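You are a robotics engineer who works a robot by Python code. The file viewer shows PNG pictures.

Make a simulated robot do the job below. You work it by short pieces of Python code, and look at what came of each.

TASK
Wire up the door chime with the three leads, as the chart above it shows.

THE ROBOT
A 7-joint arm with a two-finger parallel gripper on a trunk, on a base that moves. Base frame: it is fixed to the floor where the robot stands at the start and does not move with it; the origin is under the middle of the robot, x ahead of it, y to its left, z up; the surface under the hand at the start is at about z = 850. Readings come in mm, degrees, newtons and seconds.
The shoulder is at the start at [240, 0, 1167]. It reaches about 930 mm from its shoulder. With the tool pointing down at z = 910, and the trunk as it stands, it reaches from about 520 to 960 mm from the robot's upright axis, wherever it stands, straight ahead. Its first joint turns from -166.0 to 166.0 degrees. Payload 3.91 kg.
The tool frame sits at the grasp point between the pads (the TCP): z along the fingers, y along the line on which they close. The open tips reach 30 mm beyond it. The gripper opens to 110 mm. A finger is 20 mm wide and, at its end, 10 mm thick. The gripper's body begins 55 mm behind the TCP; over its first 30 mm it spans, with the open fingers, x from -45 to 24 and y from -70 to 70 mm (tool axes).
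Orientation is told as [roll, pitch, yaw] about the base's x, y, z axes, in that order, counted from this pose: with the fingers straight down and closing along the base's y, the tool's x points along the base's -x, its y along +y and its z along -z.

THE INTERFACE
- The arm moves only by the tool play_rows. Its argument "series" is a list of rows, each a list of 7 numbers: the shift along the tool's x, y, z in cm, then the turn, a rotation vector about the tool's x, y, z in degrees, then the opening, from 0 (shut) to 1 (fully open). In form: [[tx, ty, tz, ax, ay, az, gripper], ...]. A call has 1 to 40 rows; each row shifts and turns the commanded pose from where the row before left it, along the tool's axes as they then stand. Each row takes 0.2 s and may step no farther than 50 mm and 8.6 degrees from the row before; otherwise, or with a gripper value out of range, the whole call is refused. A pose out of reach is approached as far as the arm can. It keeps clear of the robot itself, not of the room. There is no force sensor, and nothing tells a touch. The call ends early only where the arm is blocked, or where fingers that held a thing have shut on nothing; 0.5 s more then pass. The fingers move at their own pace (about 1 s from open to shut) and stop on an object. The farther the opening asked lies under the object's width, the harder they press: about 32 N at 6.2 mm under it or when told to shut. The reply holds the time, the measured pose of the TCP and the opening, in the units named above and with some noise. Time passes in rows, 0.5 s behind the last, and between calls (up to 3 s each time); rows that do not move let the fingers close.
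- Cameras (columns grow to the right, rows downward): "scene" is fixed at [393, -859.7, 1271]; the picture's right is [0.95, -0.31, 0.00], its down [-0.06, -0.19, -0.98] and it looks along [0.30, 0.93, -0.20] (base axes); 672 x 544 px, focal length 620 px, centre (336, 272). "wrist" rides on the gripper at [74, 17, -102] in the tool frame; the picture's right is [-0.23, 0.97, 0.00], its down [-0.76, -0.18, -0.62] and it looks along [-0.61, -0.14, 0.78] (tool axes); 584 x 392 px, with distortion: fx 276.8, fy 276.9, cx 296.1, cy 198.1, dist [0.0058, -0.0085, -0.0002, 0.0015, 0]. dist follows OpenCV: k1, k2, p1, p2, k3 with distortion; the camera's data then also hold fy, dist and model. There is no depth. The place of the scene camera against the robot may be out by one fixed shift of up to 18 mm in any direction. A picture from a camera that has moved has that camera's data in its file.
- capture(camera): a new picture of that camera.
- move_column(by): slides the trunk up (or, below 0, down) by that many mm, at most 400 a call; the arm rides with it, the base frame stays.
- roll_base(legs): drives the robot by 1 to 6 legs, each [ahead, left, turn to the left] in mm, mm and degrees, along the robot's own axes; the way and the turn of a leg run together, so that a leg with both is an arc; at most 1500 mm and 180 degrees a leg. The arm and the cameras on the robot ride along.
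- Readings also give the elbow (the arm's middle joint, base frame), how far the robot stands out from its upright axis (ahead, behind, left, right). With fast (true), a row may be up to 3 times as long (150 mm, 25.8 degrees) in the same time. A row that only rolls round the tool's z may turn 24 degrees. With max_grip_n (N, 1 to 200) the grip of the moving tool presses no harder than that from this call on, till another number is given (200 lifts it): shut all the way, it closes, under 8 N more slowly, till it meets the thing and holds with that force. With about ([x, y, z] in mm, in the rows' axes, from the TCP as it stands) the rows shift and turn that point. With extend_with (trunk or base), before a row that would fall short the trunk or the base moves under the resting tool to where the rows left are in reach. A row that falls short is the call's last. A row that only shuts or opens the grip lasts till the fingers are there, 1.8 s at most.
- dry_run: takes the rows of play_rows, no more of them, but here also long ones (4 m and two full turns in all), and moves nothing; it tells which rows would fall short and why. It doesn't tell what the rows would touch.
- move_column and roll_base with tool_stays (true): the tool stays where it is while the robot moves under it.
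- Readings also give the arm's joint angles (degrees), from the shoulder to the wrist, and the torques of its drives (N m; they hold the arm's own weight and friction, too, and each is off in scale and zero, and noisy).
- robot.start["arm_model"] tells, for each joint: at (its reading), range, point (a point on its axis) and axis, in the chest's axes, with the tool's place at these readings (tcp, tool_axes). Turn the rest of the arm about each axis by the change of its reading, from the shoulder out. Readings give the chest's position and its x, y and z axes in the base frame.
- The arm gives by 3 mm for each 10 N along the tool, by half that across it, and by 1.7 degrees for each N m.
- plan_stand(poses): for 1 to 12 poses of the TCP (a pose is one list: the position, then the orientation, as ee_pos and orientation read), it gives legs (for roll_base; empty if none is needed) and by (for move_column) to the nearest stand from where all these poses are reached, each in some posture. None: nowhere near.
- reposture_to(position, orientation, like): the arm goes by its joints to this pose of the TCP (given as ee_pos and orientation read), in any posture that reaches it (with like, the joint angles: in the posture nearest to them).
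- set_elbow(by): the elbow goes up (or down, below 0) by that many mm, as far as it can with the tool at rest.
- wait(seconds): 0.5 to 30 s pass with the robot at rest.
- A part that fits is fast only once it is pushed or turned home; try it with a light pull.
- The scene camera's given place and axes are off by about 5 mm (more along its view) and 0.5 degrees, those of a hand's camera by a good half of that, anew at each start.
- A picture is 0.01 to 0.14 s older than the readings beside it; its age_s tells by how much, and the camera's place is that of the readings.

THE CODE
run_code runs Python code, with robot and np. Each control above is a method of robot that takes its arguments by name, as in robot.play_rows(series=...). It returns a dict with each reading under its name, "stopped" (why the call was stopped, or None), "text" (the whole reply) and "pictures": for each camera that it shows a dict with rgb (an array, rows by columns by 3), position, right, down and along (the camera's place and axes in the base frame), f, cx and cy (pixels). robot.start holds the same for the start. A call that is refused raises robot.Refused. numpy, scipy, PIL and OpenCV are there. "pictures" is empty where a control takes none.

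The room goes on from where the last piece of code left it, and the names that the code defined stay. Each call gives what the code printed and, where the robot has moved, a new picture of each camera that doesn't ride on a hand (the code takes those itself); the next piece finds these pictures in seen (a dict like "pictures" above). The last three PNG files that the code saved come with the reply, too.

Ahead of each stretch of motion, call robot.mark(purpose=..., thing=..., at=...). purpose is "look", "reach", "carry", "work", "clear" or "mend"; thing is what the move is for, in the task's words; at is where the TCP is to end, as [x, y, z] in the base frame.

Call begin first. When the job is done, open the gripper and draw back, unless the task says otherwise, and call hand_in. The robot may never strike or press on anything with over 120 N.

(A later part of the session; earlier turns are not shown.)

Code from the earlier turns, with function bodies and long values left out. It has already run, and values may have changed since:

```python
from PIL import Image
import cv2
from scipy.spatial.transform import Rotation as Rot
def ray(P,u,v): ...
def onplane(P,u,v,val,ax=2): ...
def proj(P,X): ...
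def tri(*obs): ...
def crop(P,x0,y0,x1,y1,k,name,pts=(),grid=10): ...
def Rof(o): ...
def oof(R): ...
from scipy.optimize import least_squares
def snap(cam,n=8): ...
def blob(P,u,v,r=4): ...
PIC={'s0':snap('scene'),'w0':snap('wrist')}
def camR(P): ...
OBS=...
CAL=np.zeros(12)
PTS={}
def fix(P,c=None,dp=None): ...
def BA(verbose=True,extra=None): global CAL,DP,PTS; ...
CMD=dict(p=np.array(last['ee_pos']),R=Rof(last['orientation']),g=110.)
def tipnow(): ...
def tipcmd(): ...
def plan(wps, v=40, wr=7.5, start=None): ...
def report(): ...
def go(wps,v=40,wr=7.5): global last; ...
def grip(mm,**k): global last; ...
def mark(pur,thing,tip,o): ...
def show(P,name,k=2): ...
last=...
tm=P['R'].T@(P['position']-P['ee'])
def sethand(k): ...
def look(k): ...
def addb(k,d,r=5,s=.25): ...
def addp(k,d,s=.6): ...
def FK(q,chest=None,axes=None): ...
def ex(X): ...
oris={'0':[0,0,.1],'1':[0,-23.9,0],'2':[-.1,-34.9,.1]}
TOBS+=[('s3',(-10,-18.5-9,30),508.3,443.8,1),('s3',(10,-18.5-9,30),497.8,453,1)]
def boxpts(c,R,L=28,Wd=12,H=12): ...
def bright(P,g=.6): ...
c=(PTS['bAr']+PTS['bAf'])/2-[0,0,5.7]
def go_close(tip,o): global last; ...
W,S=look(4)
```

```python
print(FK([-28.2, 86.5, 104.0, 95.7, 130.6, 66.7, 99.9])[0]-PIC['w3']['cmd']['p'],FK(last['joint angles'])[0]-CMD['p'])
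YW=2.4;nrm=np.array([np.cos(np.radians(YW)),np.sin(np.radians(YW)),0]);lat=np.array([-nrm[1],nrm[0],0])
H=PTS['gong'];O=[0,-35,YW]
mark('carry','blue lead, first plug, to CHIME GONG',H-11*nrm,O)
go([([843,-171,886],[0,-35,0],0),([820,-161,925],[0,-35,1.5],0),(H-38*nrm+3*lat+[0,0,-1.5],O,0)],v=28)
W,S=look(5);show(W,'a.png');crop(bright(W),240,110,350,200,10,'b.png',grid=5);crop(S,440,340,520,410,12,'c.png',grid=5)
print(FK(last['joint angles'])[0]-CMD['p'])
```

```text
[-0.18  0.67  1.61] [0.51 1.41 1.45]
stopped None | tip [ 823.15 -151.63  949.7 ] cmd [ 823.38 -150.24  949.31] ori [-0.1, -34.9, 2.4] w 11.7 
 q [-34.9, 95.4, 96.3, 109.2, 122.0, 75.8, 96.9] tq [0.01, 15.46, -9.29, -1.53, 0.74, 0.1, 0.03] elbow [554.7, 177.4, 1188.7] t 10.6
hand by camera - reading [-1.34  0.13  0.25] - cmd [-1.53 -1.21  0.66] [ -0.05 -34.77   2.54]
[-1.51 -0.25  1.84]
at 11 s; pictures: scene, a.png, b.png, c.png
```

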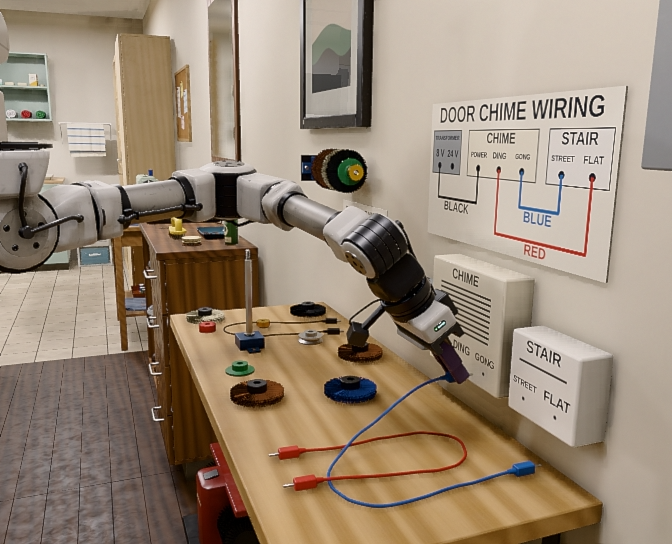

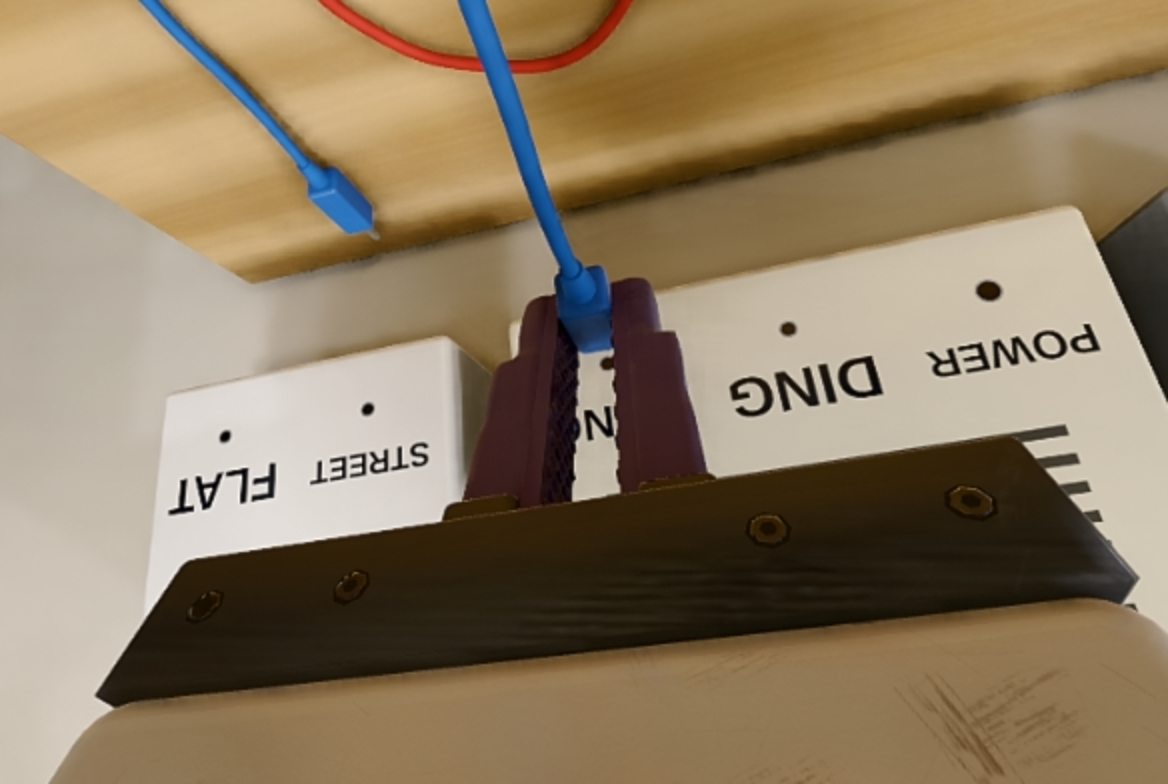

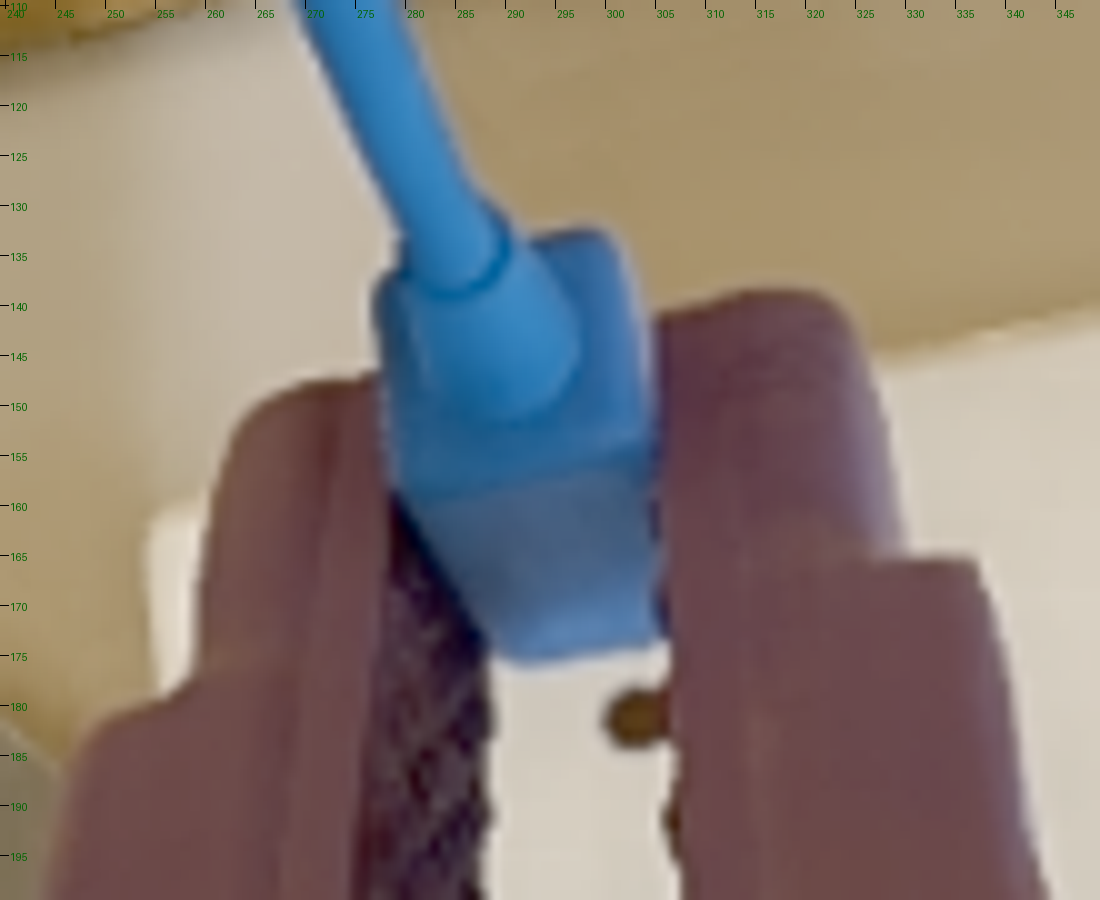

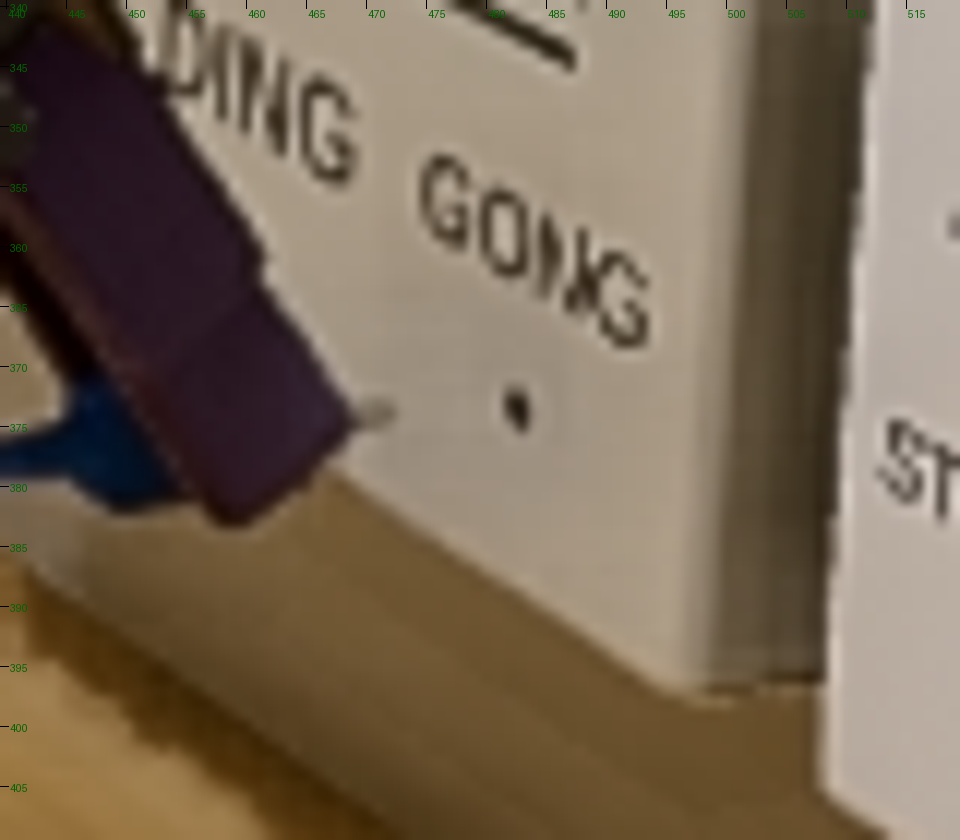

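```python
import inspect
FKD={'0':(-.3,-.8,.2),'1':(-1.79,1.33,3.12),'2':(-2.49,-.83,1.31),'3':(-.18,.67,1.61),'4':(.51,1.41,1.45),'5':(-1.51,-.25,1.84)}
cm={'0':np.array(robot.start['ee_pos']),'1':np.array([702.8,-200,1077.41])}
oris.update({'3':[-.1,-34.9,0],'4':[0,-35.1,.1],'5':[-.1,-34.9,2.4]})
Rm=Rm0=PIC['w1']['R'].T@camR(PIC['w1'])
def fuse(k,fk,Rread):
    W=PIC['w'+k];ee=(W['ee']+W['ee_read']+fk)/3;R=Rot.from_matrix([W['R'],Rread]).mean().as_matrix()
    for c in 'ws': PIC[c+k]['ee']=ee;PIC[c+k]['R']=R
    W['position']=ee+R@tm;W['right'],W['down'],W['along']=(R@Rm).T
for k in FKD: fuse(k,(cm[k] if k in cm else PIC['w'+k]['cmd']['p'])+FKD[k],Rof(oris[k]))
def look(k):
    k=str(k);PIC['w'+k]=snap('wrist');PIC['s'+k]=snap('scene');PIC['w'+k]['cmd']=dict(CMD);sethand(k)
    fuse(k,FK(last['joint angles'])[0],Rof(last['orientation']));print('fused - cmd',PIC['w'+k]['ee']-CMD['p'])
    return PIC['w'+k],PIC['s'+k]
def BA(verbose=True,extra=None):
    global CAL,PTS,DP
    names=[n for n in dict.fromkeys(o[1] for o in OBS) if sum(o[1]==n for o in OBS)>1]
    X0=[tri(*[(fix(PIC[o[0]]),o[2],o[3]) for o in OBS if o[1]==n])[0] for n in names]
    wp=[k for k in dict.fromkeys(o[0] for o in OBS) if 'dist' in PIC[k]]
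    def res(x,show=False):
        c=x[:12];X=dict(zip(names,x[12:12+3*len(names)].reshape(-1,3)));dp=dict(zip(wp,x[12+3*len(names):].reshape(-1,6)))
        C={k:fix(PIC[k],c,dp.get(k)) for k in set(o[0] for o in OBS)};C0={k:fix(PIC[k],c) for k in set(o[0] for o in TOBS)}
        r=[c/np.array([12]*3+[.4]*3+[2.5]*3+[.25]*3)]
        for k in wp: r.append(dp[k]/np.array([.45]*3+[.07]*3))
        for k,n,u,v,s in OBS:
            if n in X:
                e=proj(C[k],X[n])-(u,v);r.append(e/s)
                if show and np.abs(e/s).max()>1.5: print(' big',k,n,e)
        for k,t,u,v,s in TOBS:
            e=proj(C0[k],PIC[k]['ee']+PIC[k]['R']@np.array(t))-(u,v);r.append(e/s)
        if extra: r.append(np.array(extra(X)))
        return np.concatenate(r)
    sol=least_squares(res,np.r_[CAL,np.ravel(X0),np.zeros(6*len(wp))])
    CAL=sol.x[:12];PTS=dict(zip(names,sol.x[12:12+3*len(names)].reshape(-1,3)));DP=dict(zip(wp,sol.x[12+3*len(names):].reshape(-1,6)))
    sd=np.sqrt(np.diag(np.linalg.inv(sol.jac.T@sol.jac)))
    if verbose:
        res(sol.x,True);print('cost',2*sol.cost,len(sol.fun)-len(sol.x));print(CAL,'\n',sd[:12])
        for i,n in enumerate(names): print(n,PTS[n],sd[12+3*i:15+3*i])
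addb('w5',dict(flat=(112,218),street=(183.5,204),ding=(393.5,164)),7,.15);addb('w5',dict(power=(493.5,145)),10,.15)
addp('w5',dict(gong=(303.4,181.4)),.4);addp('w5',dict(corner=(125.3,141.2)),1)
BA(True,ex)
crop(W,140,70,200,130,14,'a.png',[proj(fix(W,dp=DP['w5']),PTS[n]) for n in('bBr','bBf','bBb','bBtip')],5)
```

```text
big w2 flat [-0.28 -0.97]
 big w2 bBtip [0.08 0.83]
 big w5 flat [0.02 0.24]
cost 114.8628846923537 114
[ 8.53 -0.1  -9.83 -0.24  0.55 -0.46  0.43 -0.7   1.17  0.33  0.06  0.17] 
 [1.74 1.22 1.52 0.08 0.13 0.09 0.32 0.34 0.48 0.1  0.1  0.08]
flat [ 868.51 -300.25  950.45] [0.59 0.48 0.37]
street [ 865.52 -241.02  950.39] [0.57 0.39 0.37]
gong [ 861.54 -151.99  950.44] [0.63 0.38 0.38]
ding [859.28 -92.33 950.38] [0.69 0.41 0.37]
v24 [853.52  53.5  950.41] [0.99 0.93 0.38]
v8 [851.37  99.34 950.4 ] [1.05 0.94 0.38]
power [856.9  -32.17 950.41] [0.79 0.62 0.38]
rAtip [ 557.87 -119.93  857.54] [0.77 1.07 0.87]
rBtip [ 557.88 -199.46  857.56] [0.73 1.02 0.88]
corner [ 920.21 -335.7   848.06] [1.15 0.84 0.92]
bAr [ 852.41 -172.79  860.93] [1.17 0.4  0.77]
bAf [ 879.52 -172.56  860.79] [1.33 0.43 0.76]
bBr [ 854.37 -252.39  860.78] [1.13 0.69 0.77]
bBf [ 881.92 -252.46  860.72] [1.28 0.72 0.77]
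bAtip [ 891.51 -171.87  856.26] [0.96 0.51 0.61]
bBtip [ 893.99 -251.2   856.23] [0.88 0.55 0.61]
bAb [ 852.03 -172.48  849.39] [2.18 0.45 1.57]
bBb [ 855.41 -253.53  848.21] [2.25 1.23 1.83]
at 11 s; pictures: a.png
```

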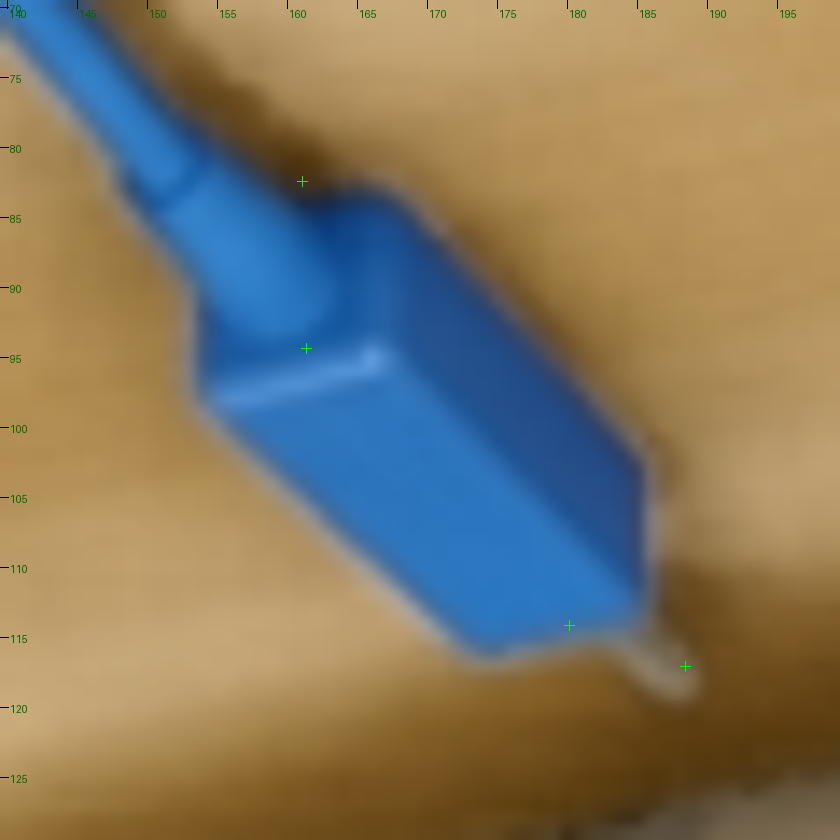

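```python
def bluec(P,x0,y0,x1,y1):
    f=P['flt'][y0:y1,x0:x1];m=np.clip(((f[...,2]-f[...,0])/(f.sum(2)+1)+.15)/.3,0,1);yy,xx=np.mgrid[y0:y1,x0:x1];return (m*xx).sum()/m.sum(),(m*yy).sum()/m.sum(),m.sum()
print([bluec(PIC[k],512,457,538,480) for k in('s0','s2','s5')])
addp('w5',dict(bBr=(160.5,96.6),bBf=(179.3,115.5),bBtip=(188.7,118.7)),.5)
BA(True,ex)
crop(bright(W),268,122,316,188,16,'a.png',grid=5)
crop(S,465,365,490,382,40,'b.png',grid=1)
```

```text
[(np.float64(523.0342699106266), np.float64(467.926398788076), np.float64(281.15356807998546)), (np.float64(523.0257381947841), np.float64(467.92460026955627), np.float64(281.71630138820115)), (np.float64(523.022850452244), np.float64(467.9529956325437), np.float64(280.195197420371))]
 big w2 flat [-0.3  -1.22]
 big w2 bBr [-0.29  0.85]
 big w2 bBf [-0.34  0.83]
 big w2 bBtip [0.22 1.21]
 big w5 flat [0.02 0.34]
 big w5 bBr [ 0.52 -1.05]
 big w5 bBtip [-0.13 -0.84]
cost 136.39666735195237 120
[ 8.33 -0.08 -9.67 -0.24  0.57 -0.46  0.43 -0.64  1.15  0.34  0.06  0.16] 
 [1.74 1.22 1.51 0.08 0.13 0.09 0.32 0.34 0.48 0.1  0.1  0.08]
flat [ 868.43 -300.18  950.35] [0.59 0.48 0.37]
street [ 865.52 -240.98  950.26] [0.57 0.39 0.37]
gong [ 861.63 -151.93  950.33] [0.63 0.38 0.38]
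ding [859.39 -92.23 950.28] [0.68 0.41 0.37]
v24 [853.64  53.7  950.29] [0.99 0.92 0.38]
v8 [851.49  99.46 950.29] [1.05 0.93 0.38]
power [857.07 -31.97 950.3 ] [0.79 0.61 0.37]
rAtip [ 557.85 -119.97  857.63] [0.77 1.07 0.87]
rBtip [ 557.85 -199.49  857.66] [0.73 1.02 0.88]
corner [ 920.15 -335.67  848.  ] [1.15 0.84 0.92]
bAr [ 852.   -172.79  861.24] [1.14 0.4  0.75]
bAf [ 879.06 -172.56  861.09] [1.3  0.43 0.75]
bBr [ 854.79 -252.93  861.11] [1.02 0.66 0.75]
bBf [ 881.96 -252.83  861.06] [1.16 0.69 0.75]
bAtip [ 891.28 -171.91  856.44] [0.95 0.51 0.6 ]
bBtip [ 894.41 -251.3   856.44] [0.84 0.52 0.59]
bAb [ 851.74 -172.5   849.62] [2.17 0.45 1.56]
bBb [ 855.27 -253.49  848.37] [2.25 1.23 1.83]
at 11 s; pictures: a.png, b.png
```

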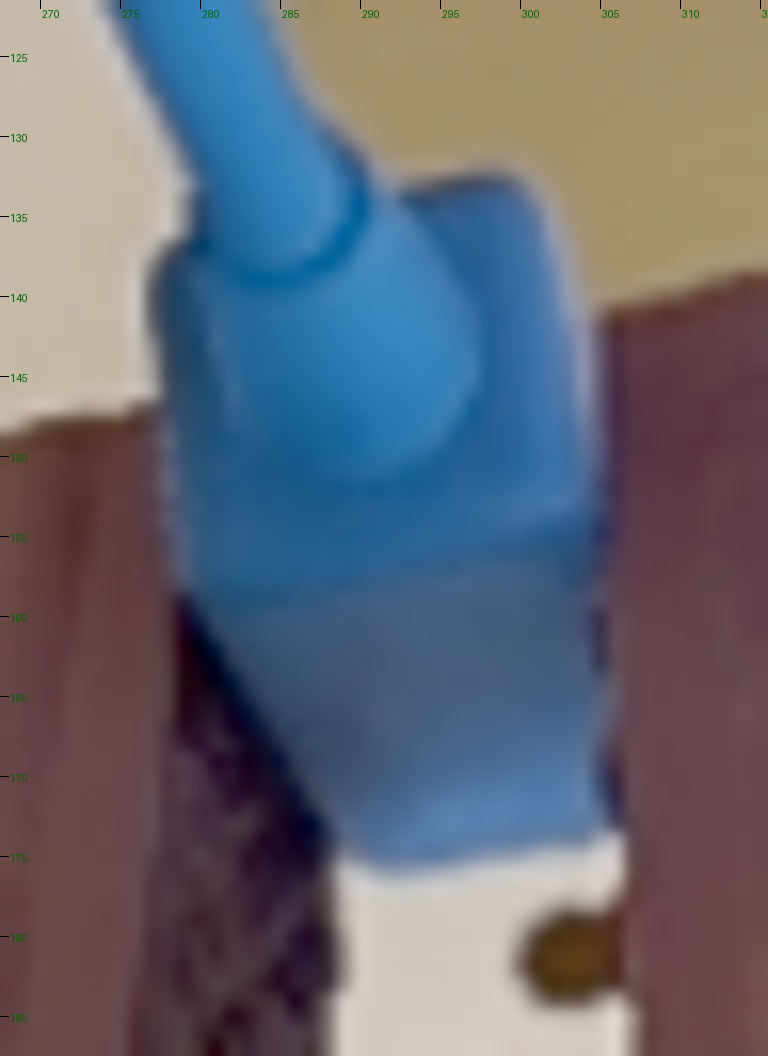

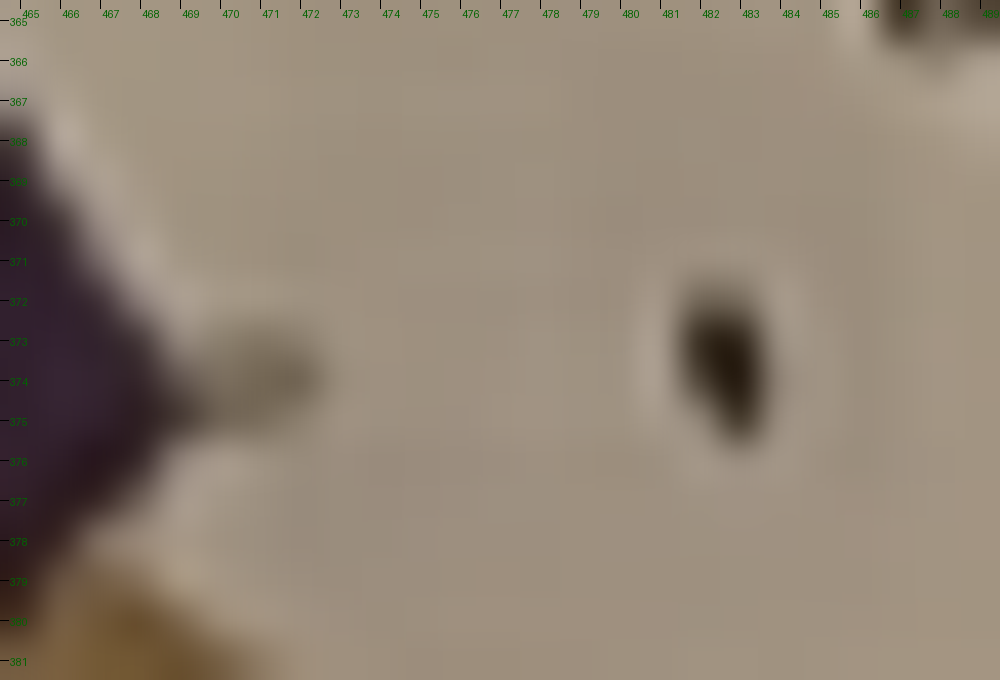

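```python
from scipy.spatial import ConvexHull
def projN(P,X):
    X=np.array(X,float)-P['position']; c=np.stack([X@P['right'],X@P['down'],X@P['along']],1)
    K=np.array([[P['f'],0,P['cx']],[0,P.get('fy',P['f']),P['cy']],[0,0,1]])
    return cv2.projectPoints(c,np.zeros(3),np.zeros(3),K,np.array(P.get('dist',np.zeros(5))))[0][:,0]
i_=np.arange(120)+.5;SPH=np.c_[np.cos(i_*2.39996)*np.sqrt(1-(1-i_/60)**2),np.sin(i_*2.39996)*np.sqrt(1-(1-i_/60)**2),1-i_/60]
def sil(P,c,R,dims):
    L,Wd,Hh,r=dims;X=(boxpts(c,R,L-2*r,Wd-2*r,Hh-2*r)[:,None]+r*SPH[None]).reshape(-1,3);return ConvexHull(projN(P,X))
def sd(h,pts): return (np.array(pts)@h.equations[:,:2].T+h.equations[:,2]).max(1)
def Rp(yaw,pitch=0): return Rot.from_euler('yz',[pitch,yaw],degrees=True).as_matrix()
# plug size from the lying plugs
E3=[(274.6,140),(275,148),(276.3,155),(281,163),(286.5,171.5),(292,174.3),(299,173),(307,171.2),(309.5,165),(307,152),(303.5,142),(300,133),(295,130)]
E2=[(285.5,102),(286.5,110),(288,116),(292,125),(295,131.5),(299,132.2),(308,129.8),(310.4,126),(308.5,116),(305,104),(303,98),(300,96.4)]
EB5=[(153.2,92),(153.2,98),(160,104.8),(168,112.3),(175,116.6),(181,115.3),(185.6,112),(185.6,104),(178,94.5),(170,85.5),(165,82.8)]
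C={k:fix(PIC[k],dp=DP[k]) for k in DP}
def f(x):
    d=(x[0],x[1],x[1],x[2]);cA=np.r_[x[3:5],x[5]];cB=np.r_[x[7:9],x[5]]
    return np.r_[sd(sil(C['w3'],cA,Rp(x[6]),d),E3),sd(sil(C['w2'],cA+x[10:13],Rp(x[6]),d),E2),sd(sil(C['w5'],cB,Rp(x[9]),d),EB5),x[10:13]*.6,(x[5]-856.3)*.6]/.3
so=least_squares(f,[28,13,1.2,866,-172.5,856.3,0,868,-253,0,0,0,0],diff_step=1e-4);print(so.x,2*so.cost)
DIM=(so.x[0],so.x[1],so.x[1],so.x[2]);print('pin tip from centre',PTS['bAtip'][0]-so.x[3],PTS['bBtip'][0]-so.x[7])
E5=[(277,142),(277.7,154),(282,165),(287.3,173),(294,175.9),(303,174.3),(295,132.6),(302.3,136),(303.8,141)]
def fitheld(k,E,stip,hole,dims,Lp,pitch0=0,sp=.7):
    k=str(k);Wc=fix(PIC['w'+k],dp=DP['w'+k]);Sc=fix(PIC['s'+k]);H=PTS[hole]
    soff=np.array([o[2:4] for o in OBS if o[0]=='s0' and o[1]==hole][0])-proj(Sc,H)
    yaw=oof(Wc['R'])[2];t0=Wc['ee']+30*Wc['R'][:,2]
    for use in (0,1):
        if use and stip is None: break
        def f(x):
            R=Rp(x[3],x[4]);c=t0+x[:3]
            return np.r_[sd(sil(Wc,c,R,dims),E)/.3,use*(proj(Sc,c+R[:,0]*Lp)+soff-(stip or (0,0)))/[.5,.25],(x[3]-yaw)/.4,(x[4]-pitch0)/sp,(x[0]+2)/1.5]
        s_=least_squares(f,[-2,.1,.1,yaw,.1],diff_step=1e-3);x=s_.x;tp=t0+x[:3]+Rp(x[3],x[4])[:,0]*Lp;d=H-tp
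        print('scene' if use else 'wrist only',x,'cost %.1f'%(2*s_.cost),'to hole: along %.2f lat %.2f up %.2f'%(d@nrm,d@lat,d[2]),'scene px',proj(Sc,tp)+soff)
    return d
d=fitheld(5,E5,(472.5,373.85),'gong',DIM,26)
```

```text
[  27.63   13.18    2.14  864.41 -172.45  855.83    0.95  868.3  -253.51    2.54    0.06    0.01   -0.1 ] 15.64013016974161
pin tip from centre 26.871106697961636 26.112782475287418
wrist only [-2.23 -0.69  0.56  2.04  0.38] cost 12.2 to hole: along 15.59 lat -1.61 up -0.29 scene px [472.59 374.38]
scene [-2.59 -0.64  0.76  2.13  0.19] cost 15.0 to hole: along 15.95 lat -1.73 up -0.58 scene px [472.34 374.19]
at 11 s; pictures: none, as the robot has not moved
```

```python
def step(a,l=0,u=0,v=6,g=None,o=None):
    go([(tipcmd()+a*nrm+l*lat+[0,0,u],O if o is None else o,CMD['g'] if g is None else g)],v=v)
def locate(k,names,r=None):
    k='w'+str(k);P=PIC[k];ob=[]
    for n in names:
        u,v=proj(fix(P),PTS[n])
        if 12<u<572 and 12<v<380: ob.append((n,blob(P,u,v,10 if (u>440 or n in('power','v8','v24')) else 7)))
    def f(x):
        Q=fix(P,dp=x);return np.r_[x/np.array([.5]*3+[.07]*3),np.ravel([proj(Q,PTS[n])-b for n,b in ob])/.25]
    s_=least_squares(f,np.zeros(6));DP[k]=s_.x;print('located',[n for n,_ in ob],s_.x,'res',s_.fun[6:]*.25)
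    t=P['ee']+30*P['R'][:,2];Q=fix(P,dp=s_.x);Q0=fix(P);t=Q['position']+camR(Q)@camR(Q0).T@(t-Q0['position']);print('tip seen',t,'minus cmd',t-tipcmd());return t
locate(5,['flat','street','ding','power'])
step(12.5,-1.7,-.6)
W,S=look(6);locate(6,['flat','street','ding','power'])
crop(bright(W),268,122,316,188,12,'a.png',E5,grid=5);crop(S,465,365,490,382,30,'b.png',grid=1)
d=fitheld(6,E5,None,'gong',DIM,26)
```

```text
located ['flat', 'street', 'ding', 'power'] [ 0.07  1.04 -0.37 -0.08  0.   -0.13] res [ 0.01  0.35 -0.03  0.04  0.05 -0.09 -0.02 -0.08]
tip seen [ 822.26 -151.34  951.53] minus cmd [-1.12 -1.1   2.22]
stopped None | tip [ 835.85 -150.98  948.8 ] cmd [ 835.94 -151.42  948.71] ori [0.0, -34.9, 2.4] w 11.6 
 q [-34.0, 95.2, 96.5, 106.5, 121.7, 74.8, 98.4] tq [-0.06, 14.96, -10.09, -1.94, 0.52, 0.0, 0.08] elbow [557.1, 171.2, 1188.4] t 11.8
hand by camera - reading [-0.83 -1.24  2.48] - cmd [-0.88 -0.8   2.59] [ -0.11 -34.92   2.6 ]
fused - cmd [-0.62  0.04  1.31]
located ['flat', 'street', 'ding', 'power'] [-0.52  0.55 -0.28 -0.06 -0.07 -0.14] res [-0.11  0.39  0.04 -0.06  0.11 -0.14 -0.13 -0.06]
tip seen [ 835.12 -152.21  950.64] minus cmd [-0.82 -0.79  1.92]
wrist only [-2.39 -1.42 -0.11  2.05  0.34] cost 12.4 to hole: along 2.74 lat -0.17 up 0.60 scene px [480.9 374.2]
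at 12 s; pictures: scene, a.png, b.png
```

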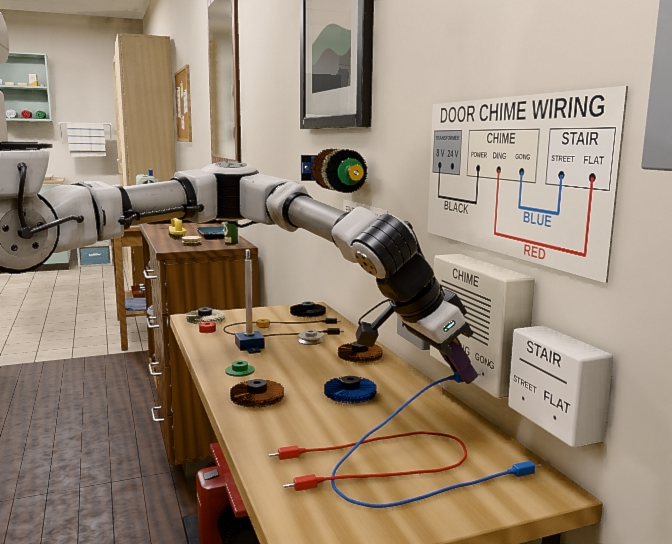

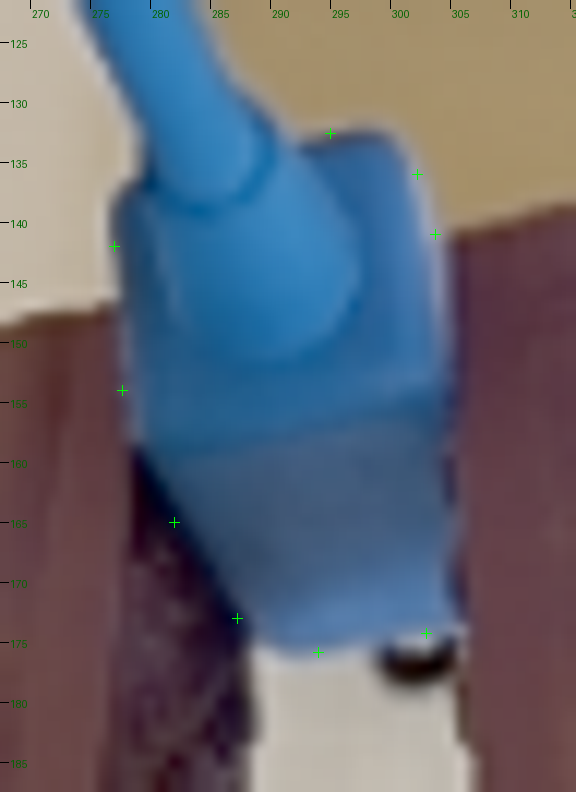

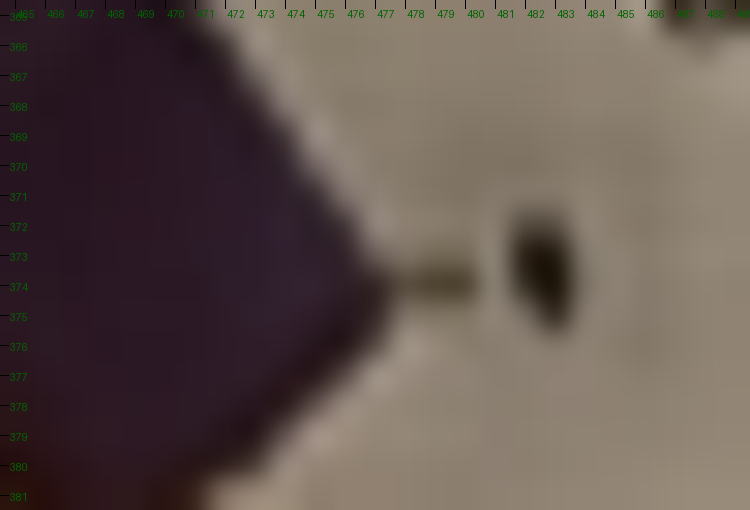

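```python
mark('work','press blue plug into CHIME GONG',tipcmd()+18*nrm,O)
step(8,-.1,.3,v=3)
W,S=look(7);locate(7,['flat','street','ding','power'])
crop(bright(W),268,122,316,188,10,'a.png',E5,grid=5);crop(S,455,355,500,390,20,'b.png',grid=5)
```

```text
stopped None | tip [ 841.17 -151.64  948.24] cmd [ 843.94 -151.18  949.01] ori [0.0, -34.7, 2.2] w 11.6 
 q [-33.5, 95.1, 96.5, 105.0, 121.3, 74.2, 99.5] tq [-2.19, 16.52, -10.0, -2.69, 1.05, 0.14, -0.01] elbow [559.7, 169.7, 1188.2] t 13.2
hand by camera - reading [ 0.69 -0.44  1.75] - cmd [-1.96 -0.84  1.06] [ -0.05 -34.72   2.36]
fused - cmd [-2.33 -0.66  0.43]
located ['flat', 'street', 'ding', 'power'] [-0.25  1.2  -0.01 -0.1  -0.03 -0.19] res [ 0.01  0.43 -0.01  0.06  0.09 -0.14 -0.12 -0.09]
tip seen [ 841.86 -152.54  950.68] minus cmd [-2.08 -1.35  1.67]
at 13 s; pictures: scene, a.png, b.png
```

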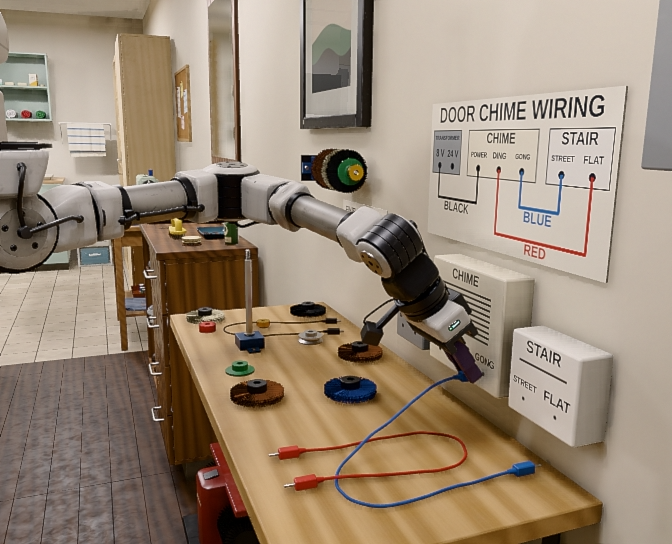

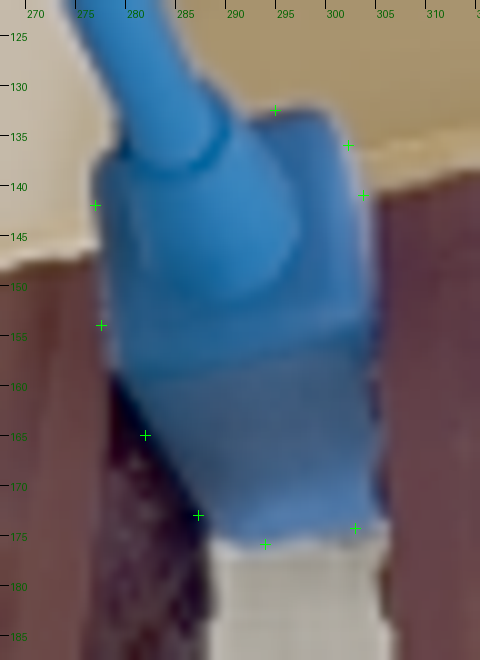

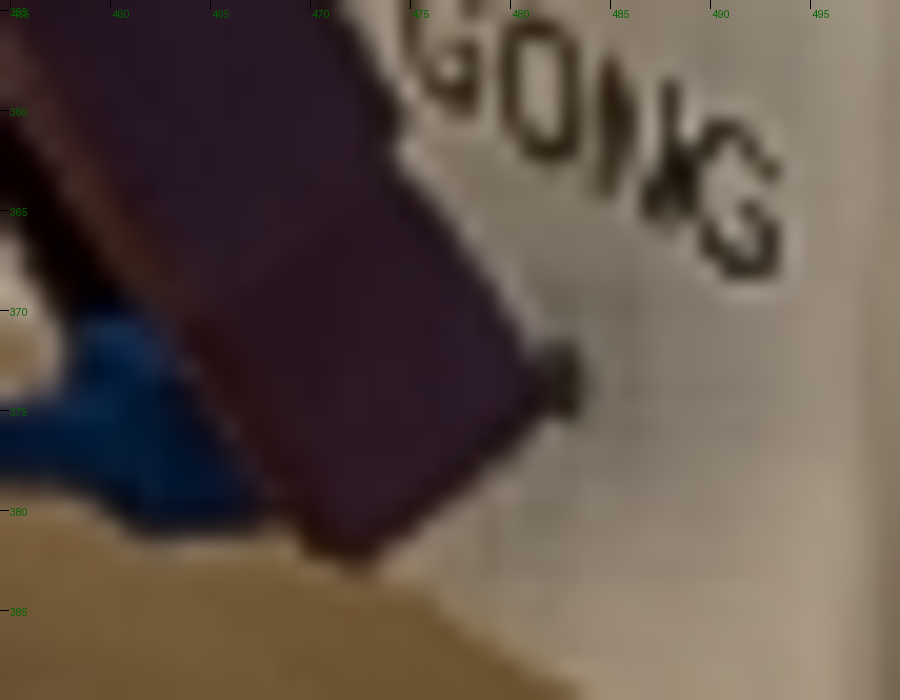

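```python
step(5,0,0,v=3)
W,S=look(8);t=locate(8,['flat','street','ding','power'])
if (t-tipcmd())@nrm>-4:
    step(6,0,0,v=3)
    W,S=look(9);t=locate(9,['flat','street','ding','power'])
crop(bright(W),268,122,316,188,10,'a.png',E5,grid=5);crop(S,455,355,500,390,20,'b.png',grid=5)
```

```text
stopped None | tip [ 846.87 -151.35  949.74] cmd [ 848.94 -150.97  949.01] ori [-0.2, -34.7, 2.2] w 11.6 
 q [-33.4, 95.1, 96.5, 104.1, 121.0, 73.8, 100.2] tq [-1.64, 16.16, -9.75, -4.12, 1.47, 0.29, 0.01] elbow [561.3, 166.0, 1188.2] t 13.9
hand by camera - reading [-0.28  0.46 -0.69] - cmd [-2.23  0.25  0.12] [ -0.26 -34.63   2.44]
fused - cmd [-2.33  0.17  0.71]
located ['flat', 'street', 'ding', 'power'] [-0.93  0.88 -0.77 -0.08 -0.09 -0.17] res [-0.09  0.4  -0.06  0.03  0.08 -0.14 -0.08 -0.1 ]
tip seen [ 845.88 -152.25  950.71] minus cmd [-3.05 -1.28  1.69]
stopped None | tip [ 850.94 -151.77  950.15] cmd [ 854.93 -150.72  949.01] ori [-0.1, -34.4, 2.3] w 11.6 
 q [-32.9, 95.1, 96.5, 103.0, 120.4, 73.6, 100.9] tq [-3.23, 17.44, -10.38, -5.55, 2.58, -0.2, 0.03] elbow [558.8, 166.2, 1188.4] t 15.2
hand by camera - reading [-0.85  0.92  0.88] - cmd [-4.58 -0.03  2.19] [ -0.03 -34.26   2.38]
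fused - cmd [-4.19 -0.71  1.46]
located ['flat', 'street', 'ding', 'power'] [-0.51  0.3  -0.85 -0.05 -0.08 -0.18] res [-0.14  0.46  0.   -0.04  0.21 -0.22 -0.16 -0.08]
tip seen [ 849.67 -152.27  950.83] minus cmd [-5.26 -1.54  1.81]
at 15 s; pictures: scene, a.png, b.png
```

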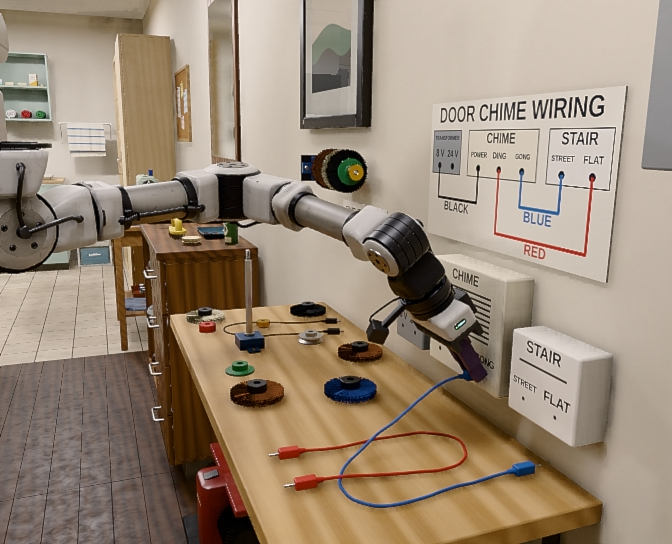

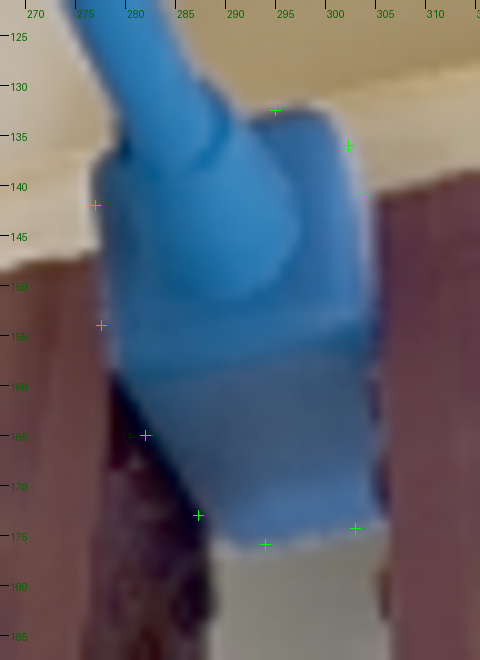

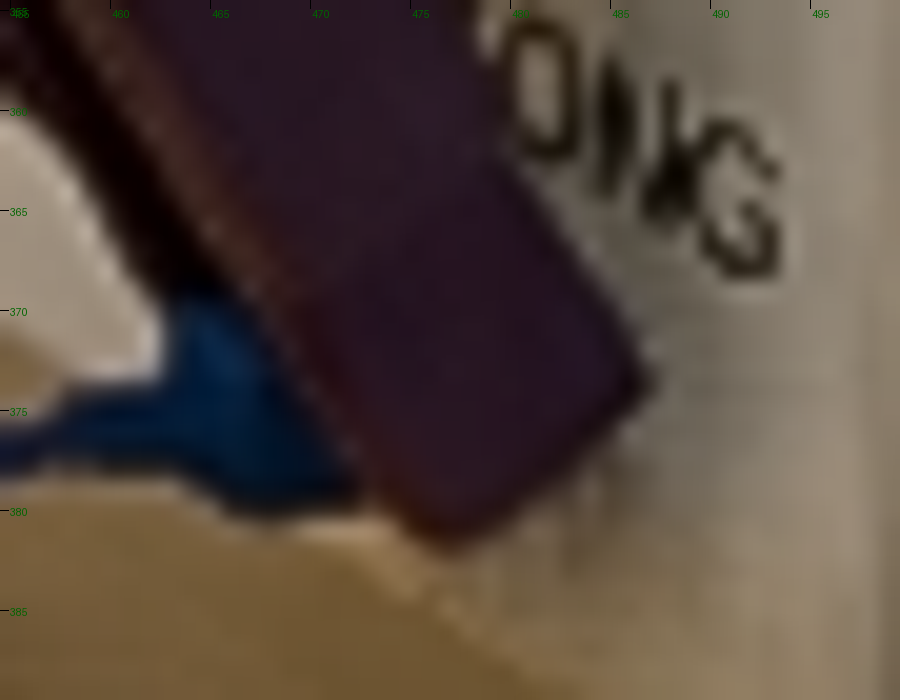

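```python
step(2,0,0,v=3)
W,S=look(10);t=locate(10,['flat','street','ding','power'])
```

```text
stopped None | tip [ 853.14 -151.42  949.95] cmd [ 856.93 -150.64  949.01] ori [0.0, -34.4, 2.3] w 11.6 
 q [-32.7, 95.0, 96.5, 102.4, 120.3, 73.5, 101.3] tq [-2.36, 18.53, -10.87, -5.64, 2.76, -0.37, 0.05] elbow [559.8, 165.6, 1189.5] t 15.7
hand by camera - reading [-1.49  0.35 -0.65] - cmd [-5.02 -0.39  0.47] [ -0.02 -34.2    2.39]
fused - cmd [-4.12 -0.71  0.76]
located ['flat', 'street', 'ding', 'power'] [-0.45  0.92 -0.75 -0.08 -0.08 -0.19] res [-0.12  0.48 -0.01 -0.01  0.23 -0.19 -0.17 -0.06]
tip seen [ 852.04 -152.22  950.76] minus cmd [-4.88 -1.58  1.75]
at 16 s; pictures: scene
```

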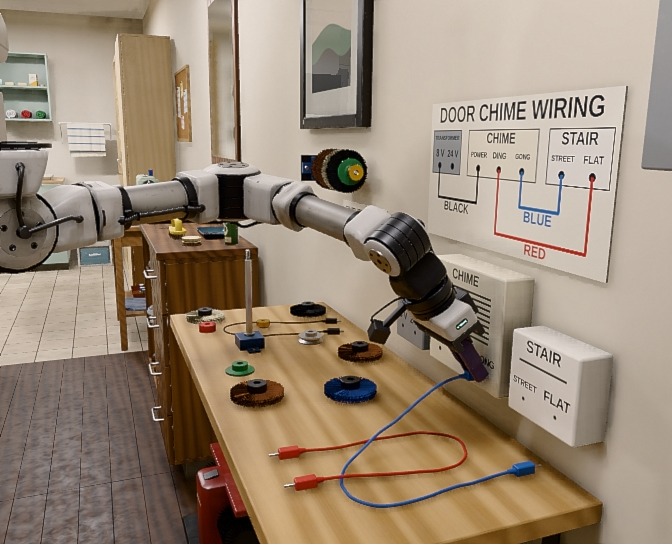

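```python
def side(ks,box,k,name,g=.6,pts=()):
    ims=[]
    for kk in ks: crop(bright(PIC[kk],g),*box,k,'/tmp/t.jpg',pts,5);ims.append(np.array(Image.open('/tmp/t.jpg')))
    Image.fromarray(np.hstack(ims)).save(name)
side(['w6','w9','w10'],(268,122,316,188),10,'a.png',pts=E5);side(['s9','s10'],(455,355,495,390),18,'b.png')
```

```text
at 16 s; pictures: a.png, b.png
```

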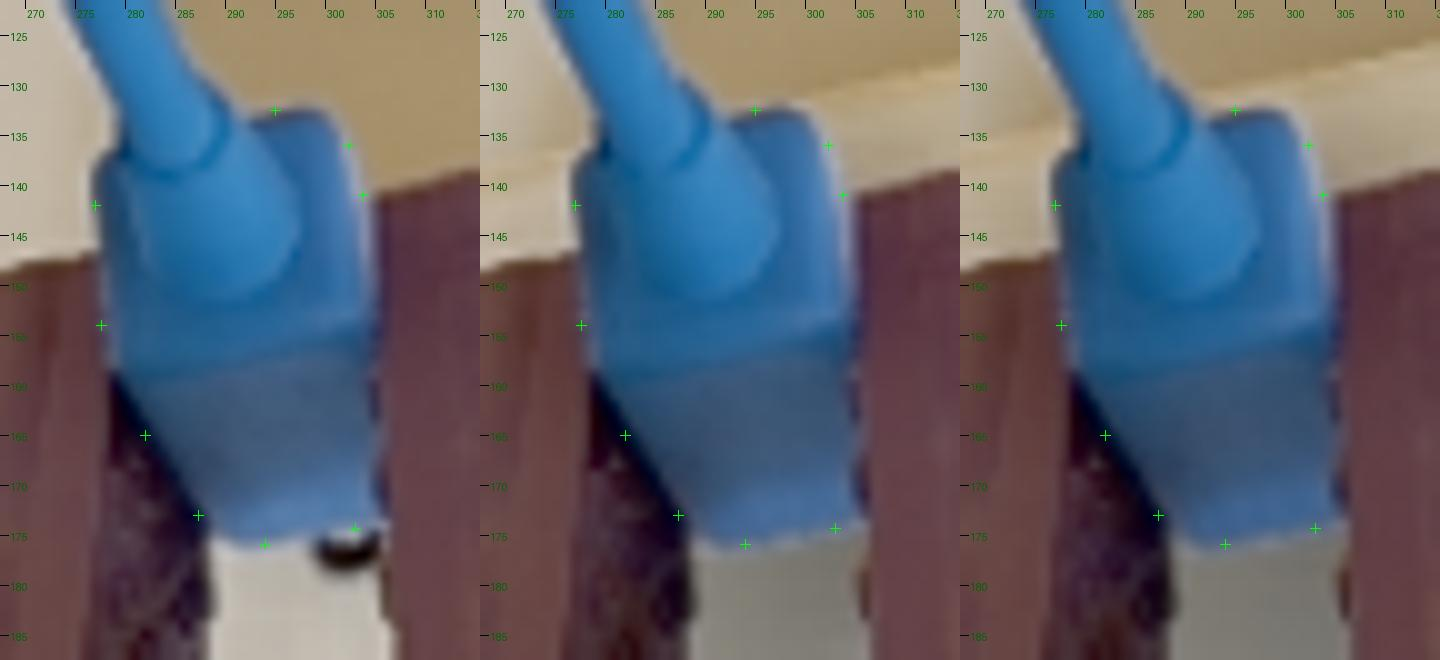

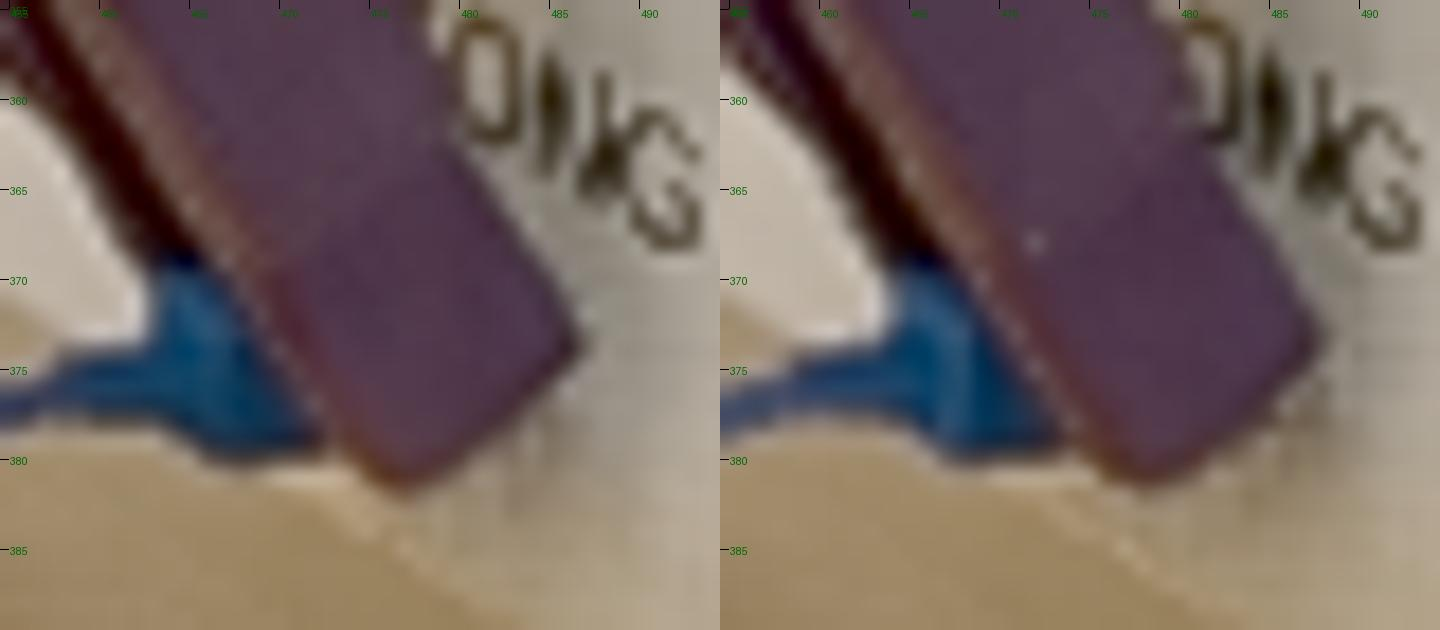

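```python
step(2.5,0,0,v=3)
W,S=look(11);t=locate(11,['flat','street','ding','power'])
side(['w10','w11'],(268,122,316,188),10,'a.png',pts=E5);side(['s10','s11'],(455,355,495,390),18,'b.png')
```

```text
stopped None | tip [ 853.11 -151.55  949.96] cmd [ 859.43 -150.53  949.01] ori [0.0, -34.1, 2.2] w 11.6 
 q [-32.6, 95.0, 96.5, 102.2, 120.0, 73.5, 101.4] tq [-2.16, 18.24, -11.59, -6.58, 3.55, -0.88, 0.2] elbow [559.7, 161.7, 1190.3] t 16.0
hand by camera - reading [-1.06 -1.37  0.24] - cmd [-6.99 -2.32  1.45] [  0.04 -34.1    2.38]
fused - cmd [-6.81 -1.6   0.86]
located ['flat', 'street', 'ding', 'power'] [ 0.2   0.88 -0.56 -0.08 -0.02 -0.2 ] res [-0.06  0.49  0.01 -0.    0.23 -0.21 -0.15 -0.08]
tip seen [ 852.06 -152.23  950.81] minus cmd [-7.36 -1.7   1.8 ]
at 16 s; pictures: scene, a.png, b.png
```

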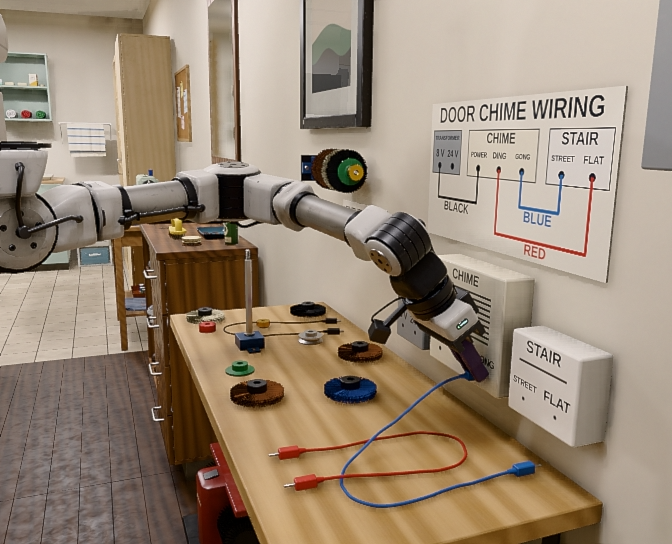

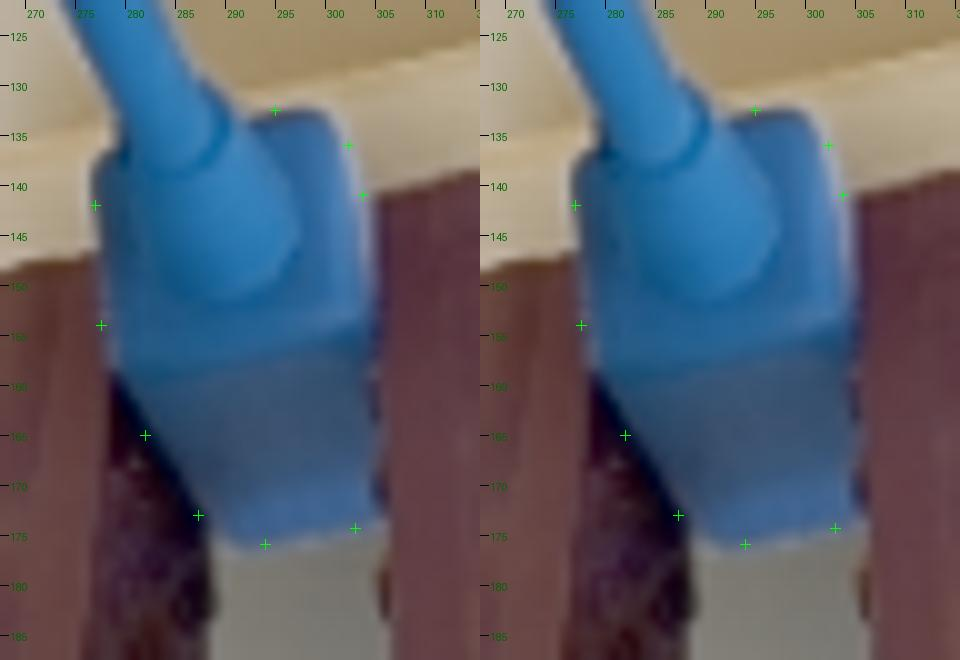

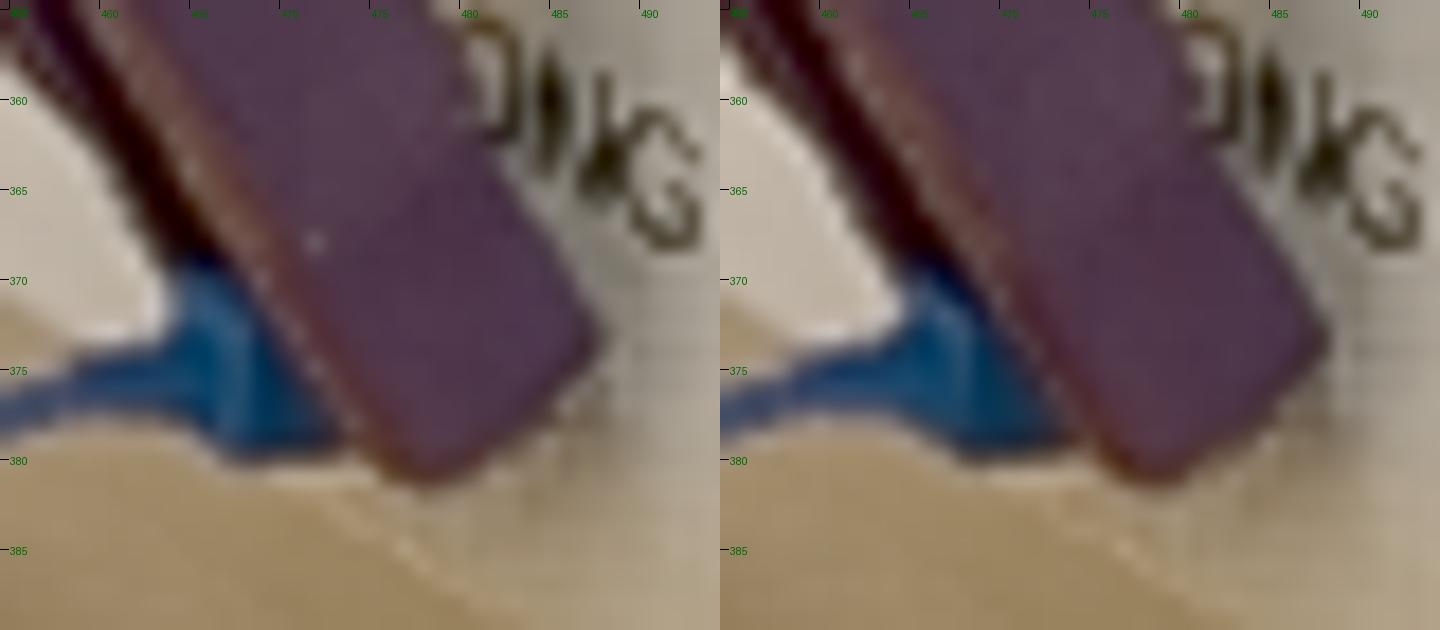

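```python
mark('work','light pull on blue plug in GONG',tipcmd()-8*nrm,O)
step(-8,0,0,v=4)
W,S=look(12);t=locate(12,['flat','street','ding','power'])
side(['s11','s12'],(455,355,495,390),18,'b.png')
```

```text
stopped None | tip [ 853.09 -151.43  949.73] cmd [ 851.43 -150.87  949.01] ori [-0.1, -35.0, 2.4] w 11.6 
 q [-32.9, 95.1, 96.7, 103.2, 121.2, 73.4, 100.4] tq [-1.72, 15.43, -9.11, -1.14, 0.47, 0.43, 0.05] elbow [560.3, 164.8, 1186.4] t 16.8
hand by camera - reading [-1.22  0.88 -0.02] - cmd [0.44 0.37 0.69] [ -0.17 -34.96   2.52]
fused - cmd [ 0.72 -0.69  0.9 ]
located ['flat', 'street', 'ding', 'power'] [-0.3   0.53 -0.22 -0.06 -0.07 -0.16] res [-0.09  0.42  0.01 -0.05  0.23 -0.17 -0.2  -0.05]
tip seen [ 852.06 -152.23  950.55] minus cmd [ 0.63 -1.36  1.54]
at 17 s; pictures: scene, b.png
```

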